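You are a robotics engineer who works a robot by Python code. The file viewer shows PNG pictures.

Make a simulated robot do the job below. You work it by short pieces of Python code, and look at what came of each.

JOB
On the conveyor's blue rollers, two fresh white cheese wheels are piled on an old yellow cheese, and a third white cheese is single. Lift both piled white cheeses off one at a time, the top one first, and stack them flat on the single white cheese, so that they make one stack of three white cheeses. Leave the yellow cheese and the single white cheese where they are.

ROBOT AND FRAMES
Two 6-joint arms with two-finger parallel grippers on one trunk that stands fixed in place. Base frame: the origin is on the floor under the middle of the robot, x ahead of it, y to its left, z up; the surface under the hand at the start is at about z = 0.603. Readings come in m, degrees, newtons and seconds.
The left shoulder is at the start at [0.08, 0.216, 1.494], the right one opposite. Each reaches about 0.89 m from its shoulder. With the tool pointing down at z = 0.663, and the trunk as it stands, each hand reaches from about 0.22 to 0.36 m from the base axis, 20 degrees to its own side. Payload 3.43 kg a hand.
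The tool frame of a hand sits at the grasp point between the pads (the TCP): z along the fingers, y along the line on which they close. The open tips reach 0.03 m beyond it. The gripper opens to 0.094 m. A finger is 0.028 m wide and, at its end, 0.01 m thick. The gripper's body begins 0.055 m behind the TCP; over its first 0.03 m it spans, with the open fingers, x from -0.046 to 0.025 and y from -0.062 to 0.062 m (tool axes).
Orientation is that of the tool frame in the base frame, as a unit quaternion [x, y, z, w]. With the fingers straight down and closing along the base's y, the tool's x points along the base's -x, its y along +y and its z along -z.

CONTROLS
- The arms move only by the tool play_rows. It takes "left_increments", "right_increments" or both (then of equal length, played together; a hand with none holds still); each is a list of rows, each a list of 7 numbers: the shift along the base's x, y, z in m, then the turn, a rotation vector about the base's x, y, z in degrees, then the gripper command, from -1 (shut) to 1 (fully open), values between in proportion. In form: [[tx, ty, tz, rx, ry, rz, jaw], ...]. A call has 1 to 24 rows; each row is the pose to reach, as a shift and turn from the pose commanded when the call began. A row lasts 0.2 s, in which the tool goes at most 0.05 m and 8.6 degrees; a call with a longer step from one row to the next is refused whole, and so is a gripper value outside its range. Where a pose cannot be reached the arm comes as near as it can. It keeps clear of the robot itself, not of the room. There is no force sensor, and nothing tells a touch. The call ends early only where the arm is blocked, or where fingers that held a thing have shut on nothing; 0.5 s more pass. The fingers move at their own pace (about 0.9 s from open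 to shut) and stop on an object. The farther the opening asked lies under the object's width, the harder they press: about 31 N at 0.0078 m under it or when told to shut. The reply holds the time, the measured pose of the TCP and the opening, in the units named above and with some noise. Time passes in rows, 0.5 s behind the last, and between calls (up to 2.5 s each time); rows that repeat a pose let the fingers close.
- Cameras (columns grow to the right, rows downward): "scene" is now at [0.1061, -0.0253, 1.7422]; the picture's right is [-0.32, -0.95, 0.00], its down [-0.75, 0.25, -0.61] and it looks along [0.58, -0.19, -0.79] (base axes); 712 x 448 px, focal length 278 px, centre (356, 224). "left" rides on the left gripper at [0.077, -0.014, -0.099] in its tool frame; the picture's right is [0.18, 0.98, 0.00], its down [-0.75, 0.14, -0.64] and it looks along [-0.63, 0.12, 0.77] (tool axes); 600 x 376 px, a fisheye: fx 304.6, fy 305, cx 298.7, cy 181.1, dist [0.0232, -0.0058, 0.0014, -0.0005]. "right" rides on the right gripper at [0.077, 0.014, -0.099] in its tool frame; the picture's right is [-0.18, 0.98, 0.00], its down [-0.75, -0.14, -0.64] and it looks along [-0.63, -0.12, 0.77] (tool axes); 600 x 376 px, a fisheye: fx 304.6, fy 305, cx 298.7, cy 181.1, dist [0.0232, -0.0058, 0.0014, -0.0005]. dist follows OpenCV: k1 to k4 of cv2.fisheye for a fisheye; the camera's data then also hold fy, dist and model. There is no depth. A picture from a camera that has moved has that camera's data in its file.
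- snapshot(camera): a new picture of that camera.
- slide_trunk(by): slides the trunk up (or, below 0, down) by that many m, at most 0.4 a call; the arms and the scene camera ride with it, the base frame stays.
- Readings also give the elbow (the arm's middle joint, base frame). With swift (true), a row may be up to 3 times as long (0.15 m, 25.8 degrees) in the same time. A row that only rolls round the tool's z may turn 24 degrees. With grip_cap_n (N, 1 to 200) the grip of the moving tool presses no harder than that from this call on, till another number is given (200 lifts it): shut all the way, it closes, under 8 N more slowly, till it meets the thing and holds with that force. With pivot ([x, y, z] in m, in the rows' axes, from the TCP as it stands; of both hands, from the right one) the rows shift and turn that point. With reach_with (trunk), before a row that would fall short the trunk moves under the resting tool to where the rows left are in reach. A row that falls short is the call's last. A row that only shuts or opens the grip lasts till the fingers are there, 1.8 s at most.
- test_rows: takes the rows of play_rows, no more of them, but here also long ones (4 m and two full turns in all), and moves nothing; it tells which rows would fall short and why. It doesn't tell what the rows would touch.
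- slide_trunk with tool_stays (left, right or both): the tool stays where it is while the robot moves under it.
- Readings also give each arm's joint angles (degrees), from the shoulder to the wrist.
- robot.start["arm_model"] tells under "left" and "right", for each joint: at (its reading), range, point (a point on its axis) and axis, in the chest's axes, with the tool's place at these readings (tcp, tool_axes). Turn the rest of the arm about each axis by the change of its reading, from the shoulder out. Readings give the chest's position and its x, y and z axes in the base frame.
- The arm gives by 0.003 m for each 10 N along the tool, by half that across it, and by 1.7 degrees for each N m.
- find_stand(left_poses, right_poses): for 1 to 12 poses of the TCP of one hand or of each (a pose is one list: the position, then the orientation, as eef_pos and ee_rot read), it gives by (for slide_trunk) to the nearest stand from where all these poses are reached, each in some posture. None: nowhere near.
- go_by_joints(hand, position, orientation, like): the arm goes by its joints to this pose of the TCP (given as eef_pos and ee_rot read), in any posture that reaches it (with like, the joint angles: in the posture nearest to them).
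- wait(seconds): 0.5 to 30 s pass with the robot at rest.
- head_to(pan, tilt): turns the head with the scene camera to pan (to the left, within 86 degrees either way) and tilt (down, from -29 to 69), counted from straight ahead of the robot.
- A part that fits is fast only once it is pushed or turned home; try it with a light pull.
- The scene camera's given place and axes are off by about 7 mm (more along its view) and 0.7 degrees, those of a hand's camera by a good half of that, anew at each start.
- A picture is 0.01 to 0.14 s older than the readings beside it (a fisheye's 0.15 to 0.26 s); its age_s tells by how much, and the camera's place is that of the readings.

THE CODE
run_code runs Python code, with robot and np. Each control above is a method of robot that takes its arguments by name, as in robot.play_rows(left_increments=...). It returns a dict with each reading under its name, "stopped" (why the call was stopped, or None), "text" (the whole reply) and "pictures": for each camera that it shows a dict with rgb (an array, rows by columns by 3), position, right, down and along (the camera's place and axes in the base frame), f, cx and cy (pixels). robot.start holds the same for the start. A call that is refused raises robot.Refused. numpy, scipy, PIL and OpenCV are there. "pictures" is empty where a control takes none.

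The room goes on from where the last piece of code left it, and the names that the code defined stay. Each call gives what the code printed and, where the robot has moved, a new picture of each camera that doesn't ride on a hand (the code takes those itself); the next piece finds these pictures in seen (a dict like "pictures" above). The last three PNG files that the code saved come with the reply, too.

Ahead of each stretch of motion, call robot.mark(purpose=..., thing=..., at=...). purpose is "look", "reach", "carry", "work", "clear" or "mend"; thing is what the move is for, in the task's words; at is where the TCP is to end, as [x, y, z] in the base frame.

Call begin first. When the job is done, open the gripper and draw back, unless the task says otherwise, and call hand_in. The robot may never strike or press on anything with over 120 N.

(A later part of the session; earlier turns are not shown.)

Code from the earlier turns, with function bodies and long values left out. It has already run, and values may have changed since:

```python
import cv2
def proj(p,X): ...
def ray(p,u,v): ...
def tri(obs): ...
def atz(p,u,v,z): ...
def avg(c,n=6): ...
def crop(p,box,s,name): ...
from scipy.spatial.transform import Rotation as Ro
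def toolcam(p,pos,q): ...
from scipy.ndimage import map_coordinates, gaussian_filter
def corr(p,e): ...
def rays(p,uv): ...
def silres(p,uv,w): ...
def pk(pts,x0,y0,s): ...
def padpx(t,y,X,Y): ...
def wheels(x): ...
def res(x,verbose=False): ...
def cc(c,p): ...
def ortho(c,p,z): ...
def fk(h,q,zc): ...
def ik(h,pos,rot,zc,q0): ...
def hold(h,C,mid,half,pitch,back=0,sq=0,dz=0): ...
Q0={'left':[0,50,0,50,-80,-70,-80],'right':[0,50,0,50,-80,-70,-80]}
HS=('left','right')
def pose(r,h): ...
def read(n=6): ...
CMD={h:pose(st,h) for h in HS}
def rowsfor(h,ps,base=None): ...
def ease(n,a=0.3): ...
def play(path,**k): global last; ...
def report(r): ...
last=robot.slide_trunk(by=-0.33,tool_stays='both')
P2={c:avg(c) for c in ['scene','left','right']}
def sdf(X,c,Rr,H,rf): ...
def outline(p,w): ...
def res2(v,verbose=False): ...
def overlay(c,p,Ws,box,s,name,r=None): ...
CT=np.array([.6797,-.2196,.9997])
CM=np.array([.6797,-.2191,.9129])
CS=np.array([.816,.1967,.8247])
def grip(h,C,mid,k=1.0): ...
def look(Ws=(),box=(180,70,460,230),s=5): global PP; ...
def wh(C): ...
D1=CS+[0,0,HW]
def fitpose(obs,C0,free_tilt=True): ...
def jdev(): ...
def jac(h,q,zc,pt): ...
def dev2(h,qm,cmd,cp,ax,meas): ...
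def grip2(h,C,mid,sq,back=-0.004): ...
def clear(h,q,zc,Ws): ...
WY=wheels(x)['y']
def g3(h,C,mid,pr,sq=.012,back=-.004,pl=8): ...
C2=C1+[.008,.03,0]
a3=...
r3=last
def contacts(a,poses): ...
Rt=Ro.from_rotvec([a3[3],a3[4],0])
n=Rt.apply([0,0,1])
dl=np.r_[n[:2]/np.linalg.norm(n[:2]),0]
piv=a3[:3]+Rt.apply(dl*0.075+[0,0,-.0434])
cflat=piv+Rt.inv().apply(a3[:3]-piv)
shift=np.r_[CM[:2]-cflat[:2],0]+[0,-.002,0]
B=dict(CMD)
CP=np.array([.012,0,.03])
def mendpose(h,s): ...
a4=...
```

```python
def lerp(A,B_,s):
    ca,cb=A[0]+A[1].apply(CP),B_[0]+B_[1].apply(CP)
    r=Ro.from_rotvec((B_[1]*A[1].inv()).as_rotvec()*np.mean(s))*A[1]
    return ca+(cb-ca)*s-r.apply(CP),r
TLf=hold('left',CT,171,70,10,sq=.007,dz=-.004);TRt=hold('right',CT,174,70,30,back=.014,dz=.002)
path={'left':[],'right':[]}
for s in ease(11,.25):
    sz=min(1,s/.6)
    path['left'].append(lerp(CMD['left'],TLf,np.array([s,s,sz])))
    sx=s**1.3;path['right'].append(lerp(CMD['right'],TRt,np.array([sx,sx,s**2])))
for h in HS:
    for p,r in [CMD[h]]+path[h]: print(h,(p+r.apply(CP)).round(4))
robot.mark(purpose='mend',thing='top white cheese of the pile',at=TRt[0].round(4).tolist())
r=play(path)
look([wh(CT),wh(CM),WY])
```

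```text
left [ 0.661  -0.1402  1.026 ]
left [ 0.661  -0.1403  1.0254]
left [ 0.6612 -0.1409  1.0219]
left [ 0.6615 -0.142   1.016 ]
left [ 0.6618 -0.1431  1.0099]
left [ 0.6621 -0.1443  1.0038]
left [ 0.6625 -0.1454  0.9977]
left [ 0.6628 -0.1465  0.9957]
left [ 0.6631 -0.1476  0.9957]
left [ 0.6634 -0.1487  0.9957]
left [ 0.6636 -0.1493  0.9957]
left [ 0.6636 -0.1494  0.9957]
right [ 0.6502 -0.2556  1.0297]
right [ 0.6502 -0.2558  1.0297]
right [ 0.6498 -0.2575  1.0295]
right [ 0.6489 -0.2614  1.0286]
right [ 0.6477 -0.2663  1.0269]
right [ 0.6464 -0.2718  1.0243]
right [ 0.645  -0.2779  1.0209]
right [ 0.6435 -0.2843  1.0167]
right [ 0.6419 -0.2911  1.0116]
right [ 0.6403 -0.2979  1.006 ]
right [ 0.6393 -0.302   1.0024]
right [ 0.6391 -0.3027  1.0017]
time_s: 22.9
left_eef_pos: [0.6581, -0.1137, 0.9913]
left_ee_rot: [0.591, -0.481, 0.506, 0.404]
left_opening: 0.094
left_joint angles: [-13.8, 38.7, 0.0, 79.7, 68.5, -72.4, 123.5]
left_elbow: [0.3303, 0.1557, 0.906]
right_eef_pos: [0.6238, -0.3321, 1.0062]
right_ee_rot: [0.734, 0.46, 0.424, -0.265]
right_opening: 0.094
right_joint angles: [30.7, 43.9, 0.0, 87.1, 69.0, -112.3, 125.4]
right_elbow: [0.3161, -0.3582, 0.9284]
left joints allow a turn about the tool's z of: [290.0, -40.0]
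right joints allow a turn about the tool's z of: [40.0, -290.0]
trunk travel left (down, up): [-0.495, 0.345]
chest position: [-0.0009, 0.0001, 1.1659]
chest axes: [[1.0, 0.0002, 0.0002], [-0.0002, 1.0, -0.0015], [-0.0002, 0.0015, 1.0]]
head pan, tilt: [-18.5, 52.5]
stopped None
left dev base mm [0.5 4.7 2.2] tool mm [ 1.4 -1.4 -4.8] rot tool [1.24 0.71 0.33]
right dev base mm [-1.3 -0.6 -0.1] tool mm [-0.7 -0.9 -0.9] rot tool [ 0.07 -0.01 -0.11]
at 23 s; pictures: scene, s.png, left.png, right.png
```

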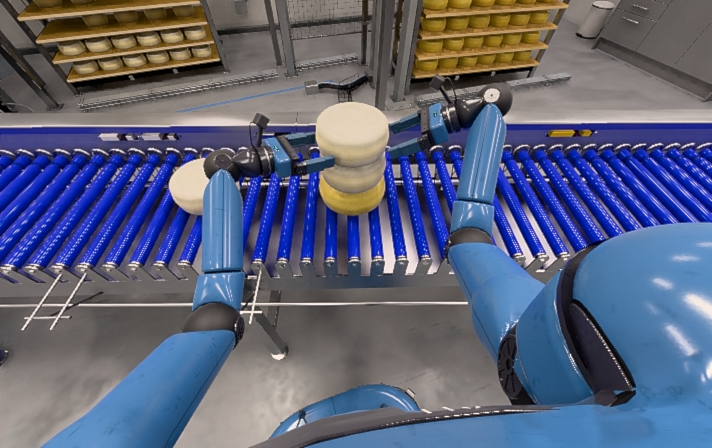

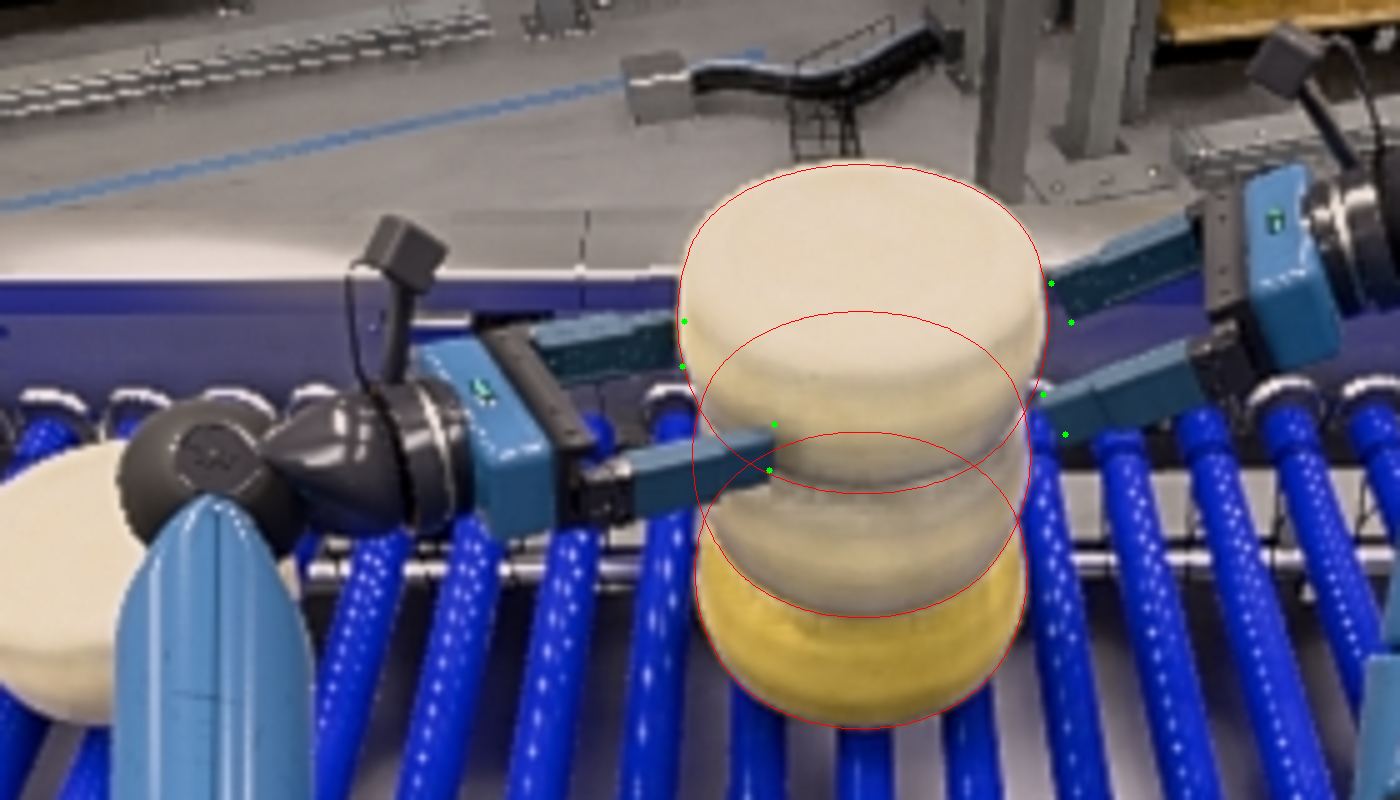

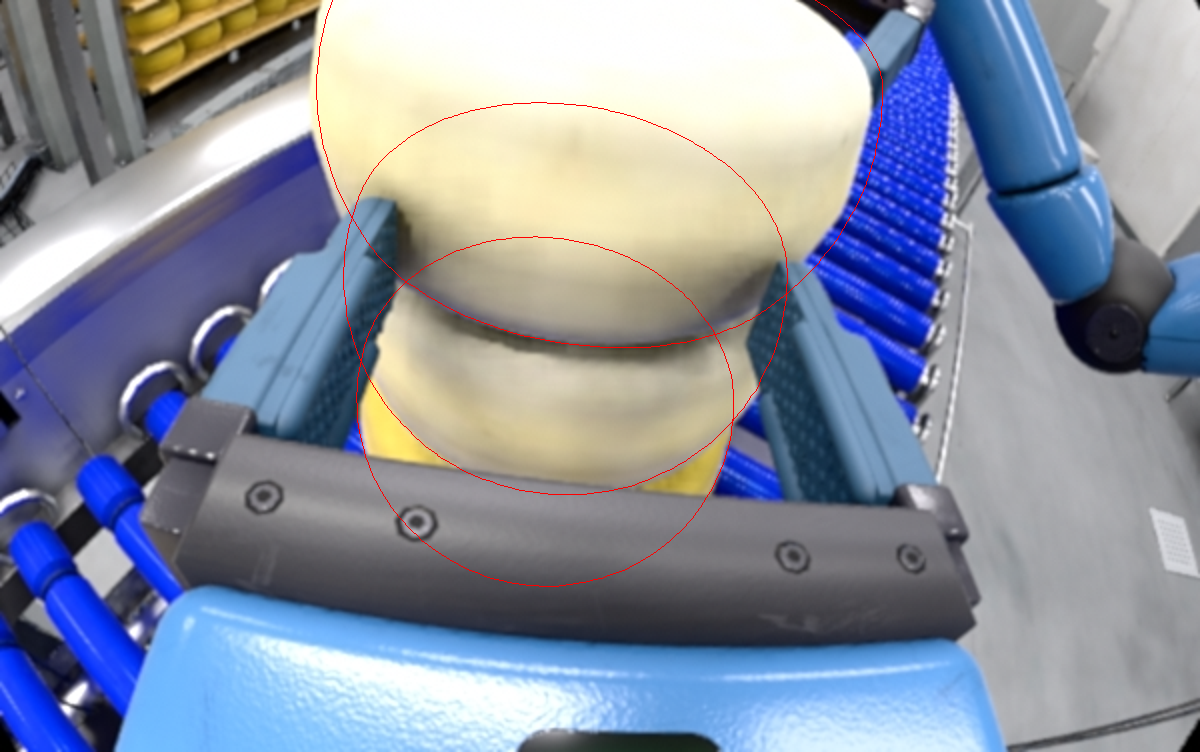

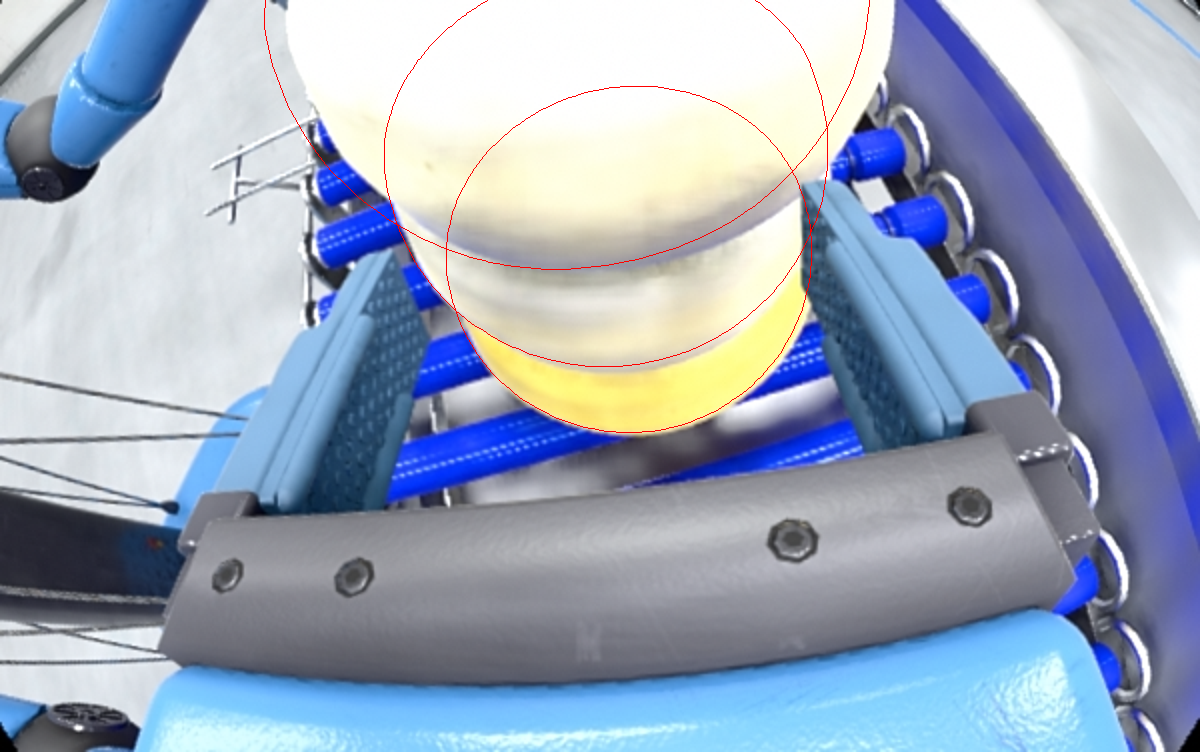

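```python
a5=fitpose([('scene',PP['scene'],pk([(679,300),(692,235),(735,190),(795,165),(860,158),(925,166),(985,192),(1030,240),(1046,305),(1035,370),(990,445),(930,480),(865,490),(805,480),(695,390)],180,70,5)),
('left',PP['left'],pk([(319,10),(310,80),(315,140),(330,195),(430,297),(500,327),(570,342),(630,343),(700,330),(820,245),(850,195),(868,135),(870,90),(850,45),(810,10)],0,0,2)),
('right',PP['right'],pk([(287,10),(292,70),(315,130),(360,185),(430,234),(500,261),(580,272),(660,261),(730,237),(790,200),(850,140),(882,80),(894,20)],0,0,2))],CT,False)
CT2=np.r_[a5[:2],CT[2]]
DZ=-.026;RW=0.0915-0.0112*(DZ/.0434)**2+0.0005;print(RW)
TIP=np.array([[a,b,c] for a in(-.014,-.007) for b in(-.0475,.0475) for c in(.03,.02)])
def g4(h,C,mid,sq=0.,back=0.,pr=38,pl=24,half=68.5): return hold(h,C,mid,half,pr if h=='right' else pl,back=back,sq=sq,dz=DZ)
for mid in (164,167):
  for h in HS:
    for C,sq,back in((CT2,0,.01),(CT2,0,0),(CT2+[0,0,.045],.016,-.004)):
        p,r=g4(h,C,mid,sq,back);q,e=ik(h,p,r,1.165,Q0[h]);print(mid,h,q.round(0),round(e,4),'tip clear',sdf(p+r.apply(TIP),CM,.0931,.0868,.0089).min().round(4),'arm',round(clear(h,q,1.165,[wh(CS)]),3))
for pr in (35,38):
 for mid in (182,183):
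  for zc in (1.06,1.09):
    out=[]
    for h in HS:
        q,e=ik(h,*g4(h,D1,mid,pr=pr),zc,Q0[h]);qc,ec=ik(h,*g4(h,D1+[-.008,0,.012],mid,.016,-.004,pr=pr),zc,Q0[h])
        out.append(f"{h} elbow {q[3]:.0f}/{qc[3]:.0f} e {e:.4f} clear {clear(h,q,zc,[wh(CM),WY]):.3f}")
    print(pr,mid,zc,*out,sep=' | ')
```

```text
centre [ 0.6844 -0.2224  0.9973] tilt [-0. -0.] rms 1.61
0.08798037758287498
164 left [-13.  47.   0.  70.  60. -86. 122.] 0.0 tip clear 0.0161 arm 0.164
164 left [-14.  48.   0.  69.  60. -85. 122.] 0.0 tip clear 0.0073 arm 0.171
164 left [-16.  51.   0.  70.  58. -86. 128.] 0.0 tip clear 0.0389 arm 0.216
164 right [  27.   37.    0.  100.   56. -111.  134.] 0.0 tip clear 0.0246 arm 0.449
164 right [  26.   38.    0.  100.   56. -110.  135.] 0.0 tip clear 0.0163 arm 0.44
164 right [  24.   42.    0.  101.   56. -112.  141.] 0.0 tip clear 0.0434 arm 0.433
167 left [-14.  45.   0.  75.  58. -84. 126.] 0.0 tip clear 0.016 arm 0.167
167 left [-15.  45.   0.  73.  58. -83. 126.] 0.0 tip clear 0.0072 arm 0.173
167 left [-17.  49.   0.  75.  56. -85. 131.] 0.0 tip clear 0.0388 arm 0.218
167 right [  28.   39.    0.   96.   58. -112.  132.] 0.0 tip clear 0.0249 arm 0.453
167 right [  27.   39.    0.   96.   57. -111.  132.] 0.0 tip clear 0.0165 arm 0.443
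167 right [  24.   44.    0.   98.   58. -113.  138.] 0.0 tip clear 0.0435 arm 0.436
35 | 182 | 1.06 | left elbow 32/43 e 0.0000 clear 0.382 | right elbow 39/41 e 0.0000 clear 0.027
35 | 182 | 1.09 | left elbow 27/40 e 0.0000 clear 0.382 | right elbow 37/40 e 0.0000 clear 0.030
35 | 183 | 1.06 | left elbow 37/46 e 0.0000 clear 0.380 | right elbow 36/39 e 0.0000 clear 0.026
35 | 183 | 1.09 | left elbow 32/43 e 0.0000 clear 0.380 | right elbow 34/37 e 0.0000 clear 0.029
38 | 182 | 1.06 | left elbow 32/43 e 0.0000 clear 0.382 | right elbow 37/39 e 0.0000 clear 0.035
38 | 182 | 1.09 | left elbow 27/40 e 0.0000 clear 0.382 | right elbow 35/38 e 0.0000 clear 0.039
38 | 183 | 1.06 | left elbow 37/46 e 0.0000 clear 0.380 | right elbow 34/36 e 0.0000 clear 0.035
38 | 183 | 1.09 | left elbow 32/43 e 0.0000 clear 0.380 | right elbow 32/35 e 0.0000 clear 0.039
at 23 s; pictures: none, as the robot has not moved
```

```python
def g4(h,C,mid,sq=0.,back=0.,pr=35,pl=26,half=69): return hold(h,C,mid,half,pr if h=='right' else pl,back=back,sq=sq,dz=DZ)
SQ,BK=.015,-.004
ALLTIP=np.array([[a,b,.03] for a in(-.014,0,.014) for b in(-.0475,.0475)])
path={}
for h in HS:
    ps=[];T=g4(h,CT2,165,0,.004)
    u=-T[1].apply([0,0,1]);u[2]=0;u/=np.linalg.norm(u)
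    for i,s in enumerate(ease(8,.35)):
        p,r=lerp(CMD[h],T,s);t=(i+1)/8
        if h=='left': p=p+u*0.013*np.sin(np.pi*t**.6)
        ps.append((p,r));print(h,sdf(p+r.apply(ALLTIP),CT2,.0931,.0868,.0089).min().round(4),end=' ')
    for k in np.linspace(-.03,1,6): ps.append(g4(h,CT2,165,SQ*k,BK*k))
    for s in ease(6,.4): ps.append(g4(h,CT2+[-.003*s,0,.038*s],165,SQ,BK))
    path[h]=ps
robot.mark(purpose='mend',thing='top white cheese of the pile',at=path['right'][-1][0].round(4).tolist())
r=play(path);C1=CT2+[-.003,0,.038]
look([wh(C1+[.008,-.001,-.01])])
```

```text
left 0.0021 left 0.005 left 0.0061 left 0.0062 left 0.0058 left 0.0052 left 0.0037 left 0.0013 right 0.0071 right 0.006 right 0.0044 right 0.0031 right 0.0021 right 0.0014 right 0.0011 right 0.0011 time_s: 27.4
left_eef_pos: [0.6761, -0.1166, 1.0071]
left_ee_rot: [0.652, -0.555, 0.386, 0.343]
left_opening: 0.0941
left_joint angles: [-14.9, 50.2, 0.0, 73.1, 54.6, -88.0, 130.6]
left_elbow: [0.3742, 0.1385, 0.9628]
right_eef_pos: [0.6233, -0.3088, 1.0153]
right_ee_rot: [0.812, 0.375, 0.401, -0.198]
right_opening: 0.0941
right_joint angles: [26.8, 40.5, 0.0, 101.2, 57.3, -111.5, 140.8]
right_elbow: [0.3145, -0.3341, 0.911]
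left joints allow a turn about the tool's z of: [300.0, -40.0]
right joints allow a turn about the tool's z of: [30.0, -310.0]
trunk travel left (down, up): [-0.495, 0.345]
chest position: [0.0041, -0.001, 1.164]
chest axes: [[1.0, 0.0, -0.0029], [0.0, 1.0, 0.0009], [0.0029, -0.0009, 1.0]]
head pan, tilt: [-18.5, 52.5]
stopped None
left dev base mm [ 9.3 18.2 -7. ] tool mm [-13.8 -11.2 -12.4] rot tool [ 1.78 -1.79 -2.11]
right dev base mm [ -2.1 -18.5  -3.8] tool mm [-12.4   9.2 -11.1] rot tool [-2.4  -1.84  3.21]
at 27 s; pictures: scene, s.png, left.png, right.png
```

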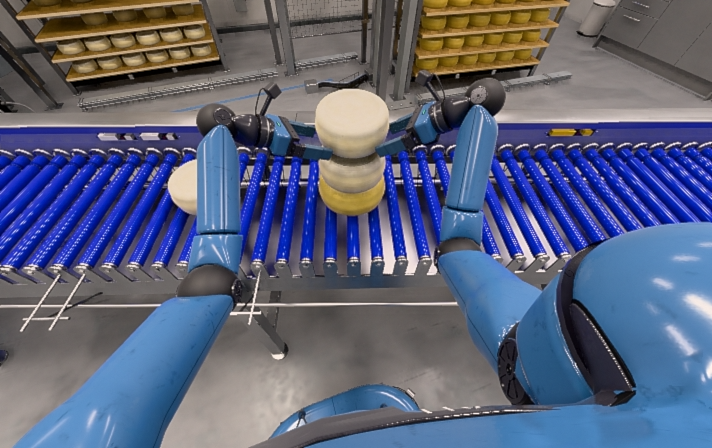

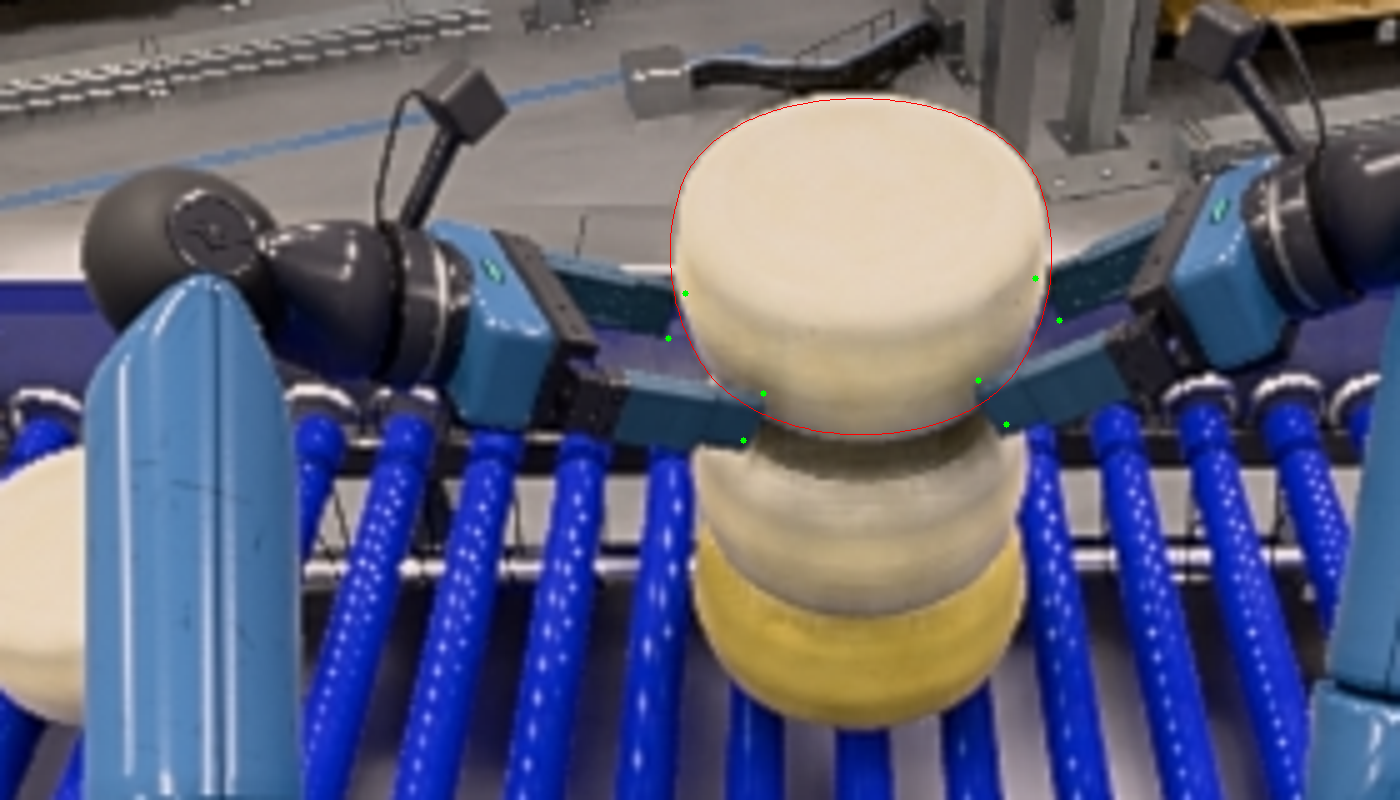

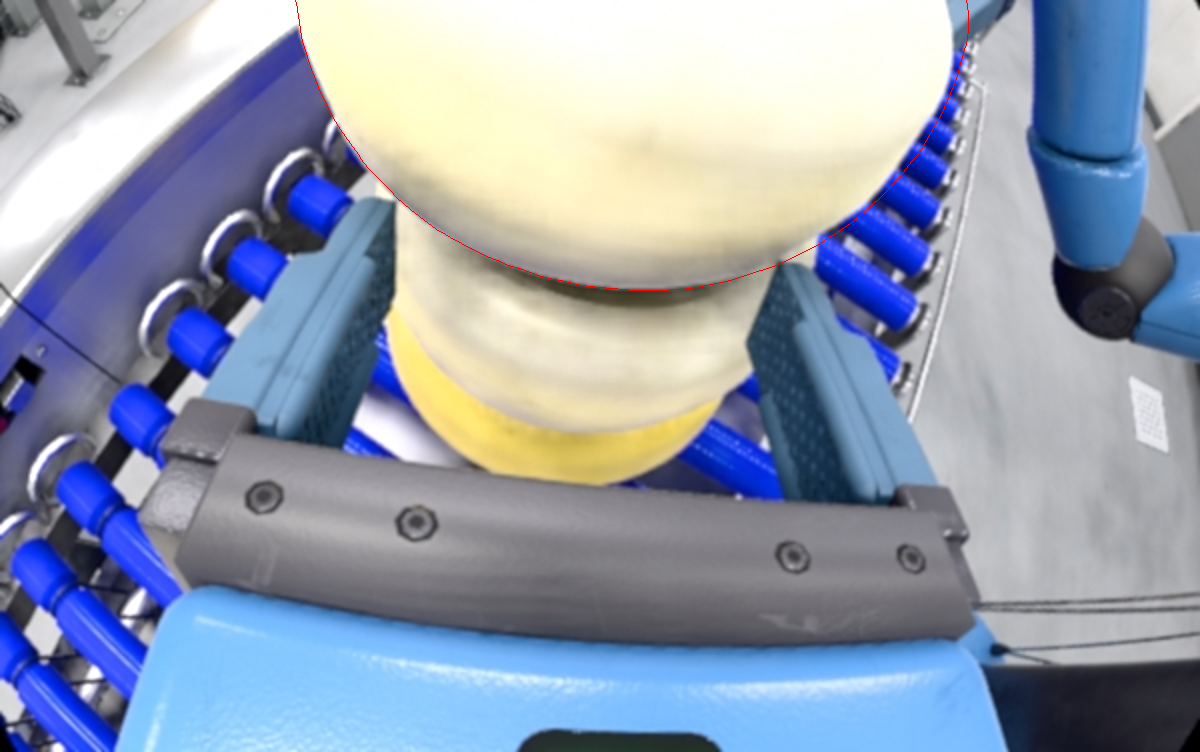

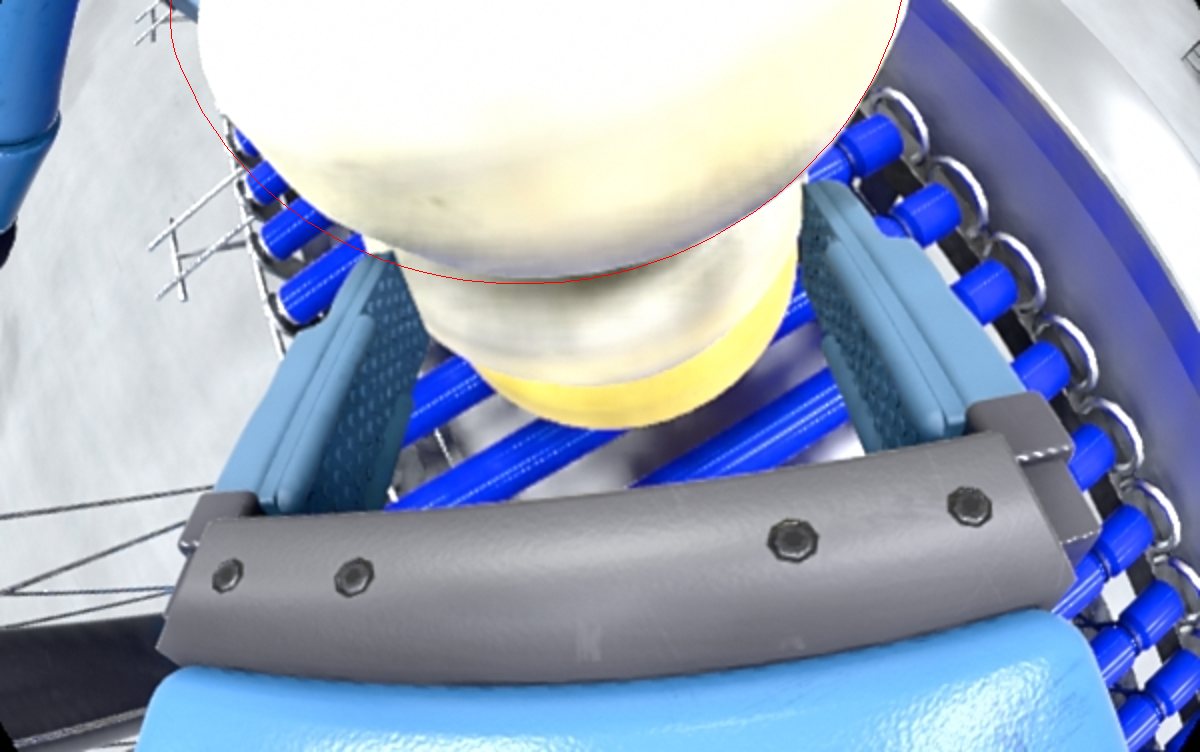

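```python
a6=fitpose([('scene',PP['scene'],pk([(677,240),(688,180),(730,130),(790,101),(860,93),(930,101),(990,130),(1032,180),(1046,240),(1036,305),(995,385),(930,428),(865,438),(800,428),(700,335)],180,70,5)),
('left',PP['left'],pk([(298,10),(308,65),(335,125),(375,178),(440,233),(500,263),(570,284),(640,291),(720,280),(790,254),(860,210),(910,155),(943,95),(952,40)],0,0,2)),
('right',PP['right'],pk([(198,20),(206,75),(235,130),(290,187),(360,235),(450,268),(540,279),(630,270),(720,235),(800,177),(855,115),(893,50)],0,0,2))],C1)
contacts(a6,{h:pose(last,h) for h in HS});print(a6[:3]-C1)
C3=np.r_[CS[:2]-[.012,0],1.0]
def carry(C1,C3,m0,m1,n,z0=.55):
    path={h:[] for h in HS}
    for s in ease(n,.28):
        t=np.clip((s-z0)/(1-z0),0,1)
        C=C1+(C3-C1)*np.array([s,s,t**1.7])+[0,0,.016*np.sin(np.pi*s**.45)]
        for h in HS: path[h].append(g4(h,C,m0+(m1-m0)*s,SQ+.002*s,BK))
    return path
path=carry(C1,C3,165,183,24)
for h in HS:
    q=last[h+'_joint angles']
    for p,r in path[h][::2]+path[h][-1:]:
        q,e=ik(h,p,r,1.164,q);print(h,p.round(3),q.round(0),round(e,4),round(clear(h,q,1.164-.01,[wh(CM),wh(CS)]),3))
```

```text
centre [ 0.692  -0.224   1.0258] tilt [-1.3 -3. ] rms 1.52
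left | far  | z -21.1 gap -0.1 | z -32.8 gap 9.0 | z -44.6 gap 21.1
left | near | z -14.7 gap -0.9 | z -26.5 gap 8.1 | z -38.2 gap 19.1
right | near | z -12.3 gap -1.2 | z -22.9 gap 8.6 | z -33.5 gap 19.9
right | far  | z -19.4 gap 0.7 | z -30.1 gap 10.6 | z -40.7 gap 22.7
[ 0.0106 -0.0017 -0.0119]
left [ 0.667 -0.134  1.016] [-16.  51.   0.  72.  56. -87. 129.] 0.0 0.026
left [ 0.669 -0.124  1.023] [-15.  51.   0.  73.  57. -88. 130.] 0.0 0.036
left [ 0.676 -0.093  1.028] [-12.  51.   0.  74.  57. -90. 130.] 0.0 0.051
left [ 0.687 -0.048  1.03 ] [ -8.  51.   0.  76.  59. -92. 130.] 0.0 0.08
left [ 0.698 -0.     1.029] [ -4.  50.   0.  76.  60. -94. 129.] 0.0 0.116
left [0.709 0.047 1.027] [  1.  51.   0.  74.  62. -95. 127.] 0.0 0.133
left [0.72  0.094 1.025] [  5.  52.   0.  72.  63. -96. 125.] 0.0 0.127
left [0.731 0.141 1.018] [ 10.  53.   0.  68.  63. -96. 121.] 0.0 0.114
left [0.743 0.188 1.006] [ 14.  55.   0.  62.  64. -96. 117.] 0.0 0.102
left [0.753 0.233 0.992] [ 17.  57.   0.  55.  64. -95. 112.] 0.0 0.088
left [0.761 0.263 0.981] [ 20.  59.   0.  48.  64. -94. 107.] 0.0 0.077
left [0.763 0.273 0.977] [ 20.  60.   0.  45.  64. -94. 106.] 0.0 0.073
left [0.763 0.273 0.976] [ 20.  60.   0.  45.  64. -94. 105.] 0.0 0.073
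right [ 0.626 -0.29   1.021] [  25.   41.    0.  100.   59. -110.  139.] 0.0 0.031
right [ 0.629 -0.28   1.028] [  24.   42.    0.  100.   59. -110.  140.] 0.0 0.034
right [ 0.64  -0.25   1.033] [  20.   43.    0.   99.   57. -109.  141.] 0.0 0.038
right [ 0.656 -0.205  1.035] [  15.   44.    0.   98.   55. -107.  141.] 0.0 0.04
right [ 0.673 -0.158  1.034] [  10.   45.    0.   95.   53. -105.  141.] 0.0 0.039
right [ 0.69  -0.111  1.032] [   5.   47.    0.   90.   50. -101.  140.] 0.0 0.055
right [ 0.707 -0.064  1.03 ] [ -0.  49.   0.  84.  48. -98. 139.] 0.0 0.058
right [ 0.724 -0.017  1.023] [ -5.  52.   0.  77.  46. -93. 137.] 0.0 0.063
right [0.741 0.031 1.011] [ -9.  55.   0.  68.  45. -88. 133.] 0.0 0.064
right [0.757 0.076 0.997] [-12.  60.   0.  55.  45. -81. 129.] 0.0 0.073
right [0.768 0.106 0.986] [-14.  64.   0.  44.  45. -76. 125.] 0.0 0.081
right [0.771 0.116 0.982] [-15.  66.   0.  39.  46. -74. 123.] 0.0 0.075
right [0.772 0.117 0.981] [-15.  66.   0.  39.  46. -73. 122.] 0.0 0.075
at 27 s; pictures: none, as the robot has not moved
```

```python
PA=PP
robot.mark(purpose='carry',thing='top white cheese of the pile',at=g4('right',D1,183)[0].round(4).tolist())
C2=C1+[.006,.022,.013]
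r=play({h:[g4(h,C1+(C2-C1)*s,165+s,SQ+.003*s,BK) for s in ease(5,.4)] for h in HS})
look([wh(C2+[.0106,-.0017,-.0119])])
def inhand(PA,PB):
    for c,box in (('left',(200,30,440,135)),('right',(150,40,400,125))):
        def g(p):
            a=p['rgb'][...,2].astype(np.float32);return (gaussian_filter(a,1)-gaussian_filter(a,5))
        A,B_=g(PA[c]),g(PB[c]);o=[]
        for (u,v) in ({'left':[(323,70),(265,85),(380,85)],'right':[(218,100),(290,100),(350,80)]}[c]):
            m=cv2.matchTemplate(B_[v-28:v+28,u-32:u+32],A[v-14:v+14,u-18:u+18],cv2.TM_CCOEFF_NORMED);_,mx,_,l=cv2.minMaxLoc(m);o.append((l[0]-14,l[1]-14,round(mx,2)))
        print(c,o)
inhand(PA,PP)
```

```text
time_s: 28.6
left_eef_pos: [0.6809, -0.0943, 1.0187]
left_ee_rot: [0.66, -0.546, 0.39, 0.338]
left_opening: 0.0941
left_joint angles: [-12.9, 50.4, 0.0, 75.2, 54.8, -89.8, 132.4]
left_elbow: [0.3762, 0.1461, 0.9596]
right_eef_pos: [0.6317, -0.2879, 1.0287]
right_ee_rot: [0.809, 0.383, 0.4, -0.199]
right_opening: 0.0941
right_joint angles: [24.2, 42.2, 0.0, 101.1, 56.6, -111.5, 142.5]
right_elbow: [0.3264, -0.3254, 0.9215]
left joints allow a turn about the tool's z of: [300.0, -40.0]
right joints allow a turn about the tool's z of: [30.0, -310.0]
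trunk travel left (down, up): [-0.495, 0.345]
chest position: [0.0044, -0.0009, 1.164]
chest axes: [[1.0, 0.0, -0.0032], [0.0, 1.0, 0.0009], [0.0032, -0.0009, 1.0]]
head pan, tilt: [-18.5, 52.5]
stopped None
left dev base mm [10.4 21.7 -8.4] tool mm [-16.4 -13.  -14.6] rot tool [ 2.24 -1.84 -2.44]
right dev base mm [ -1.6 -21.6  -3.4] tool mm [-13.4  11.1 -13.3] rot tool [-2.62 -1.92  3.01]
left [(-2, 1, 0.98), (-1, 0, 0.85), (-1, 1, 0.87)]
right [(0, 0, 0.98), (-1, 1, 0.89), (1, 0, 0.91)]
at 29 s; pictures: scene, s.png, left.png, right.png
```

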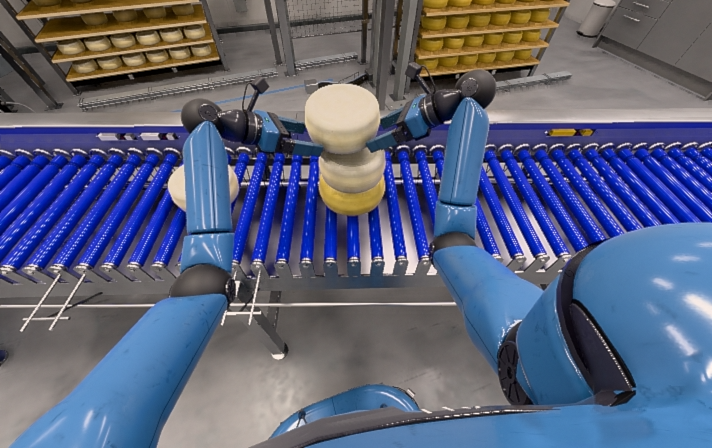

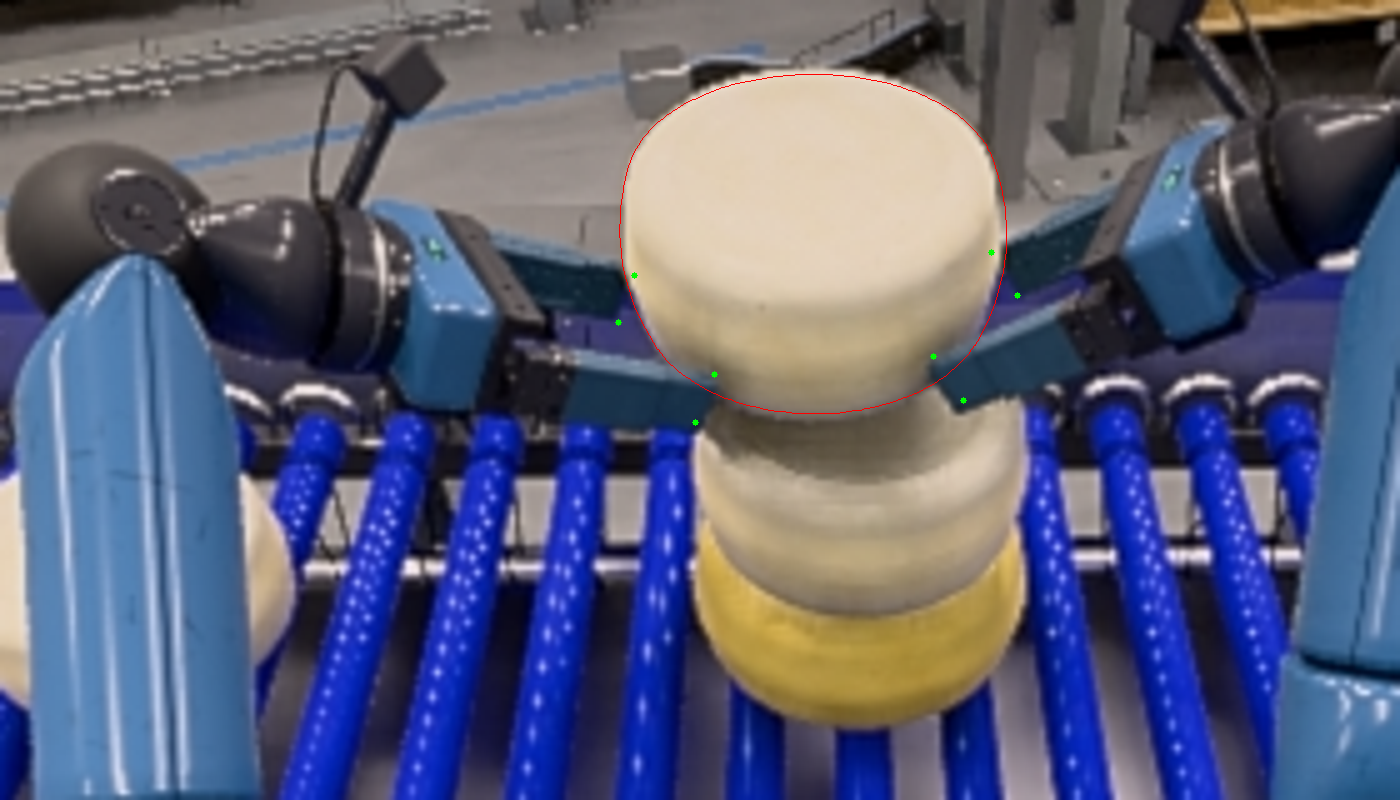

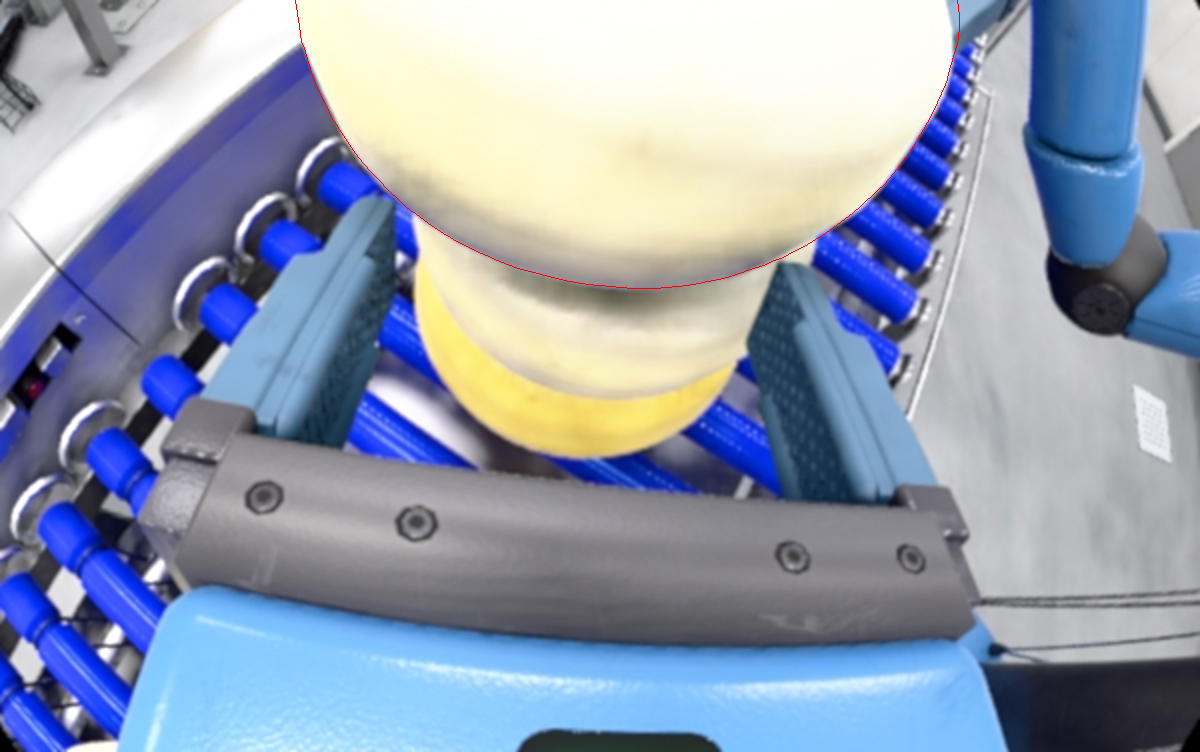

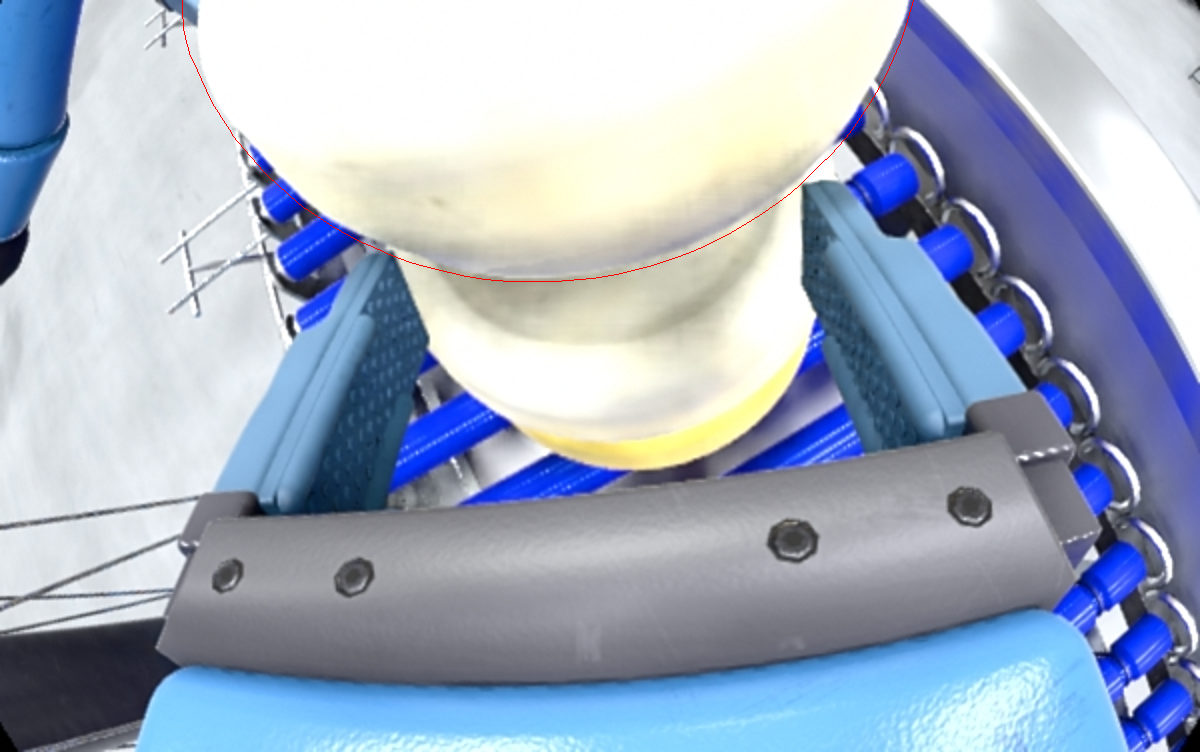

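```python
print('slipped state')
for h in HS: dev2(h,r3[h+'_joint angles'],B[h],np.array(r3['chest position']),r3['chest axes'],pose(r3,h)[0])
print('now')
for h in HS: dev2(h,last[h+'_joint angles'],CMD[h],np.array(last['chest position']),last['chest axes'],pose(last,h)[0])
for C,mid in[(C2,166),(C3,183)]:
    la=np.radians(mid-90);u=np.array([np.cos(la),np.sin(la),0])
    for h,sg in zip(HS,(1,-1)):
        q,e=ik(h,*g4(h,C,mid),1.1635,Q0[h]);J=jac(h,q,1.1635,C)[:3];J2=jac(h,q,1.1635,C+sg*u*.085)[:3];print(h,'per F',(sg*u@J).round(2),'per w',(-J2[2]).round(2))
```

```text
slipped state
left comp [ 1.26 -0.84  0.    0.92 -1.1  -0.26  1.37] nocomp [ 1.17 -1.06  0.    1.33 -1.19 -0.23  1.51] meas-fk mm [-1.  -1.4  0.7]
right comp [ 0.91 -0.15  0.    0.56 -1.25 -0.08  0.4 ] nocomp [ 1.03 -0.3   0.    0.93 -1.11 -0.2   0.49] meas-fk mm [ 0.6 -1.4  0.2]
now
left comp [ 1.78 -0.3   0.    0.16 -1.85 -0.68  1.51] nocomp [ 1.76 -0.85  0.    1.62 -1.87 -1.05  2.12] meas-fk mm [-0.7 -0.3 -0. ]
right comp [ 1.74  0.15  0.    0.04 -2.04 -1.    1.42] nocomp [ 1.84 -0.15  0.    1.11 -1.77 -1.33  1.92] meas-fk mm [-0.   0.3  0.7]
left per F [ 0.69  0.   -0.   -0.11  0.04  0.02] per w [-0.   -0.69 -0.38 -0.15 -0.14  0.03]
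right per F [ 0.59  0.02 -0.02 -0.14 -0.    0.03] per w [ 0.   -0.56 -0.29 -0.11 -0.16  0.02]
left per F [ 0.72  0.05  0.01 -0.09  0.09  0.02] per w [ 0.   -0.69 -0.35 -0.2  -0.06  0.03]
right per F [ 0.75 -0.03 -0.01 -0.12  0.03  0.03] per w [-0.   -0.78 -0.44 -0.14 -0.12  0.02]
at 29 s; pictures: none, as the robot has not moved
```

```python
def carry(C1,C3,m0,m1,n,sq0,sq1,z0=.55,bump=0.003):
    path={h:[] for h in HS}
    for s in ease(n,.28):
        t=np.clip((s-z0)/(1-z0),0,1)
        C=C1+(C3-C1)*np.array([s,s,t**1.7])+[0,0,bump*np.sin(np.pi*s**.45)]
        for h in HS: path[h].append(g4(h,C,m0+(m1-m0)*s,sq0+(sq1-sq0)*s,BK))
    return path
PA=PP
r=play(carry(C2,C3,166,183,24,.018,.020))
BX=(80,70,400,250)
look([wh(C3+[.012,0,-.015]),wh(CS)],BX,5)
inhand(PA,PP)
```

```text
time_s: 34.7
left_eef_pos: [0.7606, 0.2703, 0.9769]
left_ee_rot: [0.712, -0.463, 0.442, 0.29]
left_opening: 0.094
left_joint angles: [20.2, 59.8, 0.0, 46.4, 64.0, -94.0, 106.3]
left_elbow: [0.3911, 0.3274, 1.0136]
right_eef_pos: [0.7709, 0.1198, 0.9813]
right_ee_rot: [0.717, 0.523, 0.372, -0.271]
right_opening: 0.094
right_joint angles: [-15.4, 66.1, 0.0, 39.4, 45.4, -73.8, 123.0]
right_elbow: [0.4133, -0.1243, 1.0519]
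left joints allow a turn about the tool's z of: [270.0, -60.0]
right joints allow a turn about the tool's z of: [50.0, -290.0]
trunk travel left (down, up): [-0.495, 0.345]
chest position: [0.0001, 0.001, 1.1644]
chest axes: [[1.0, 0.0, -0.0003], [0.0, 1.0, -0.0002], [0.0003, 0.0002, 1.0]]
head pan, tilt: [-18.5, 52.5]
stopped None
left dev base mm [-2.7 -0.2  0.5] tool mm [ 0.1  2.5 -1.1] rot tool [-0.27 -0.2  -0.1 ]
right dev base mm [-0.6 -0.  -0.1] tool mm [-0.2 -0.5 -0.1] rot tool [ 0.15 -0.18 -0.14]
left [(-14, -6, 0.5), (3, 14, 0.44), (-8, 7, 0.38)]
right [(-13, 4, 0.33), (1, -2, 0.18), (-9, -4, 0.25)]
at 35 s; pictures: scene, s.png, left.png, right.png
```

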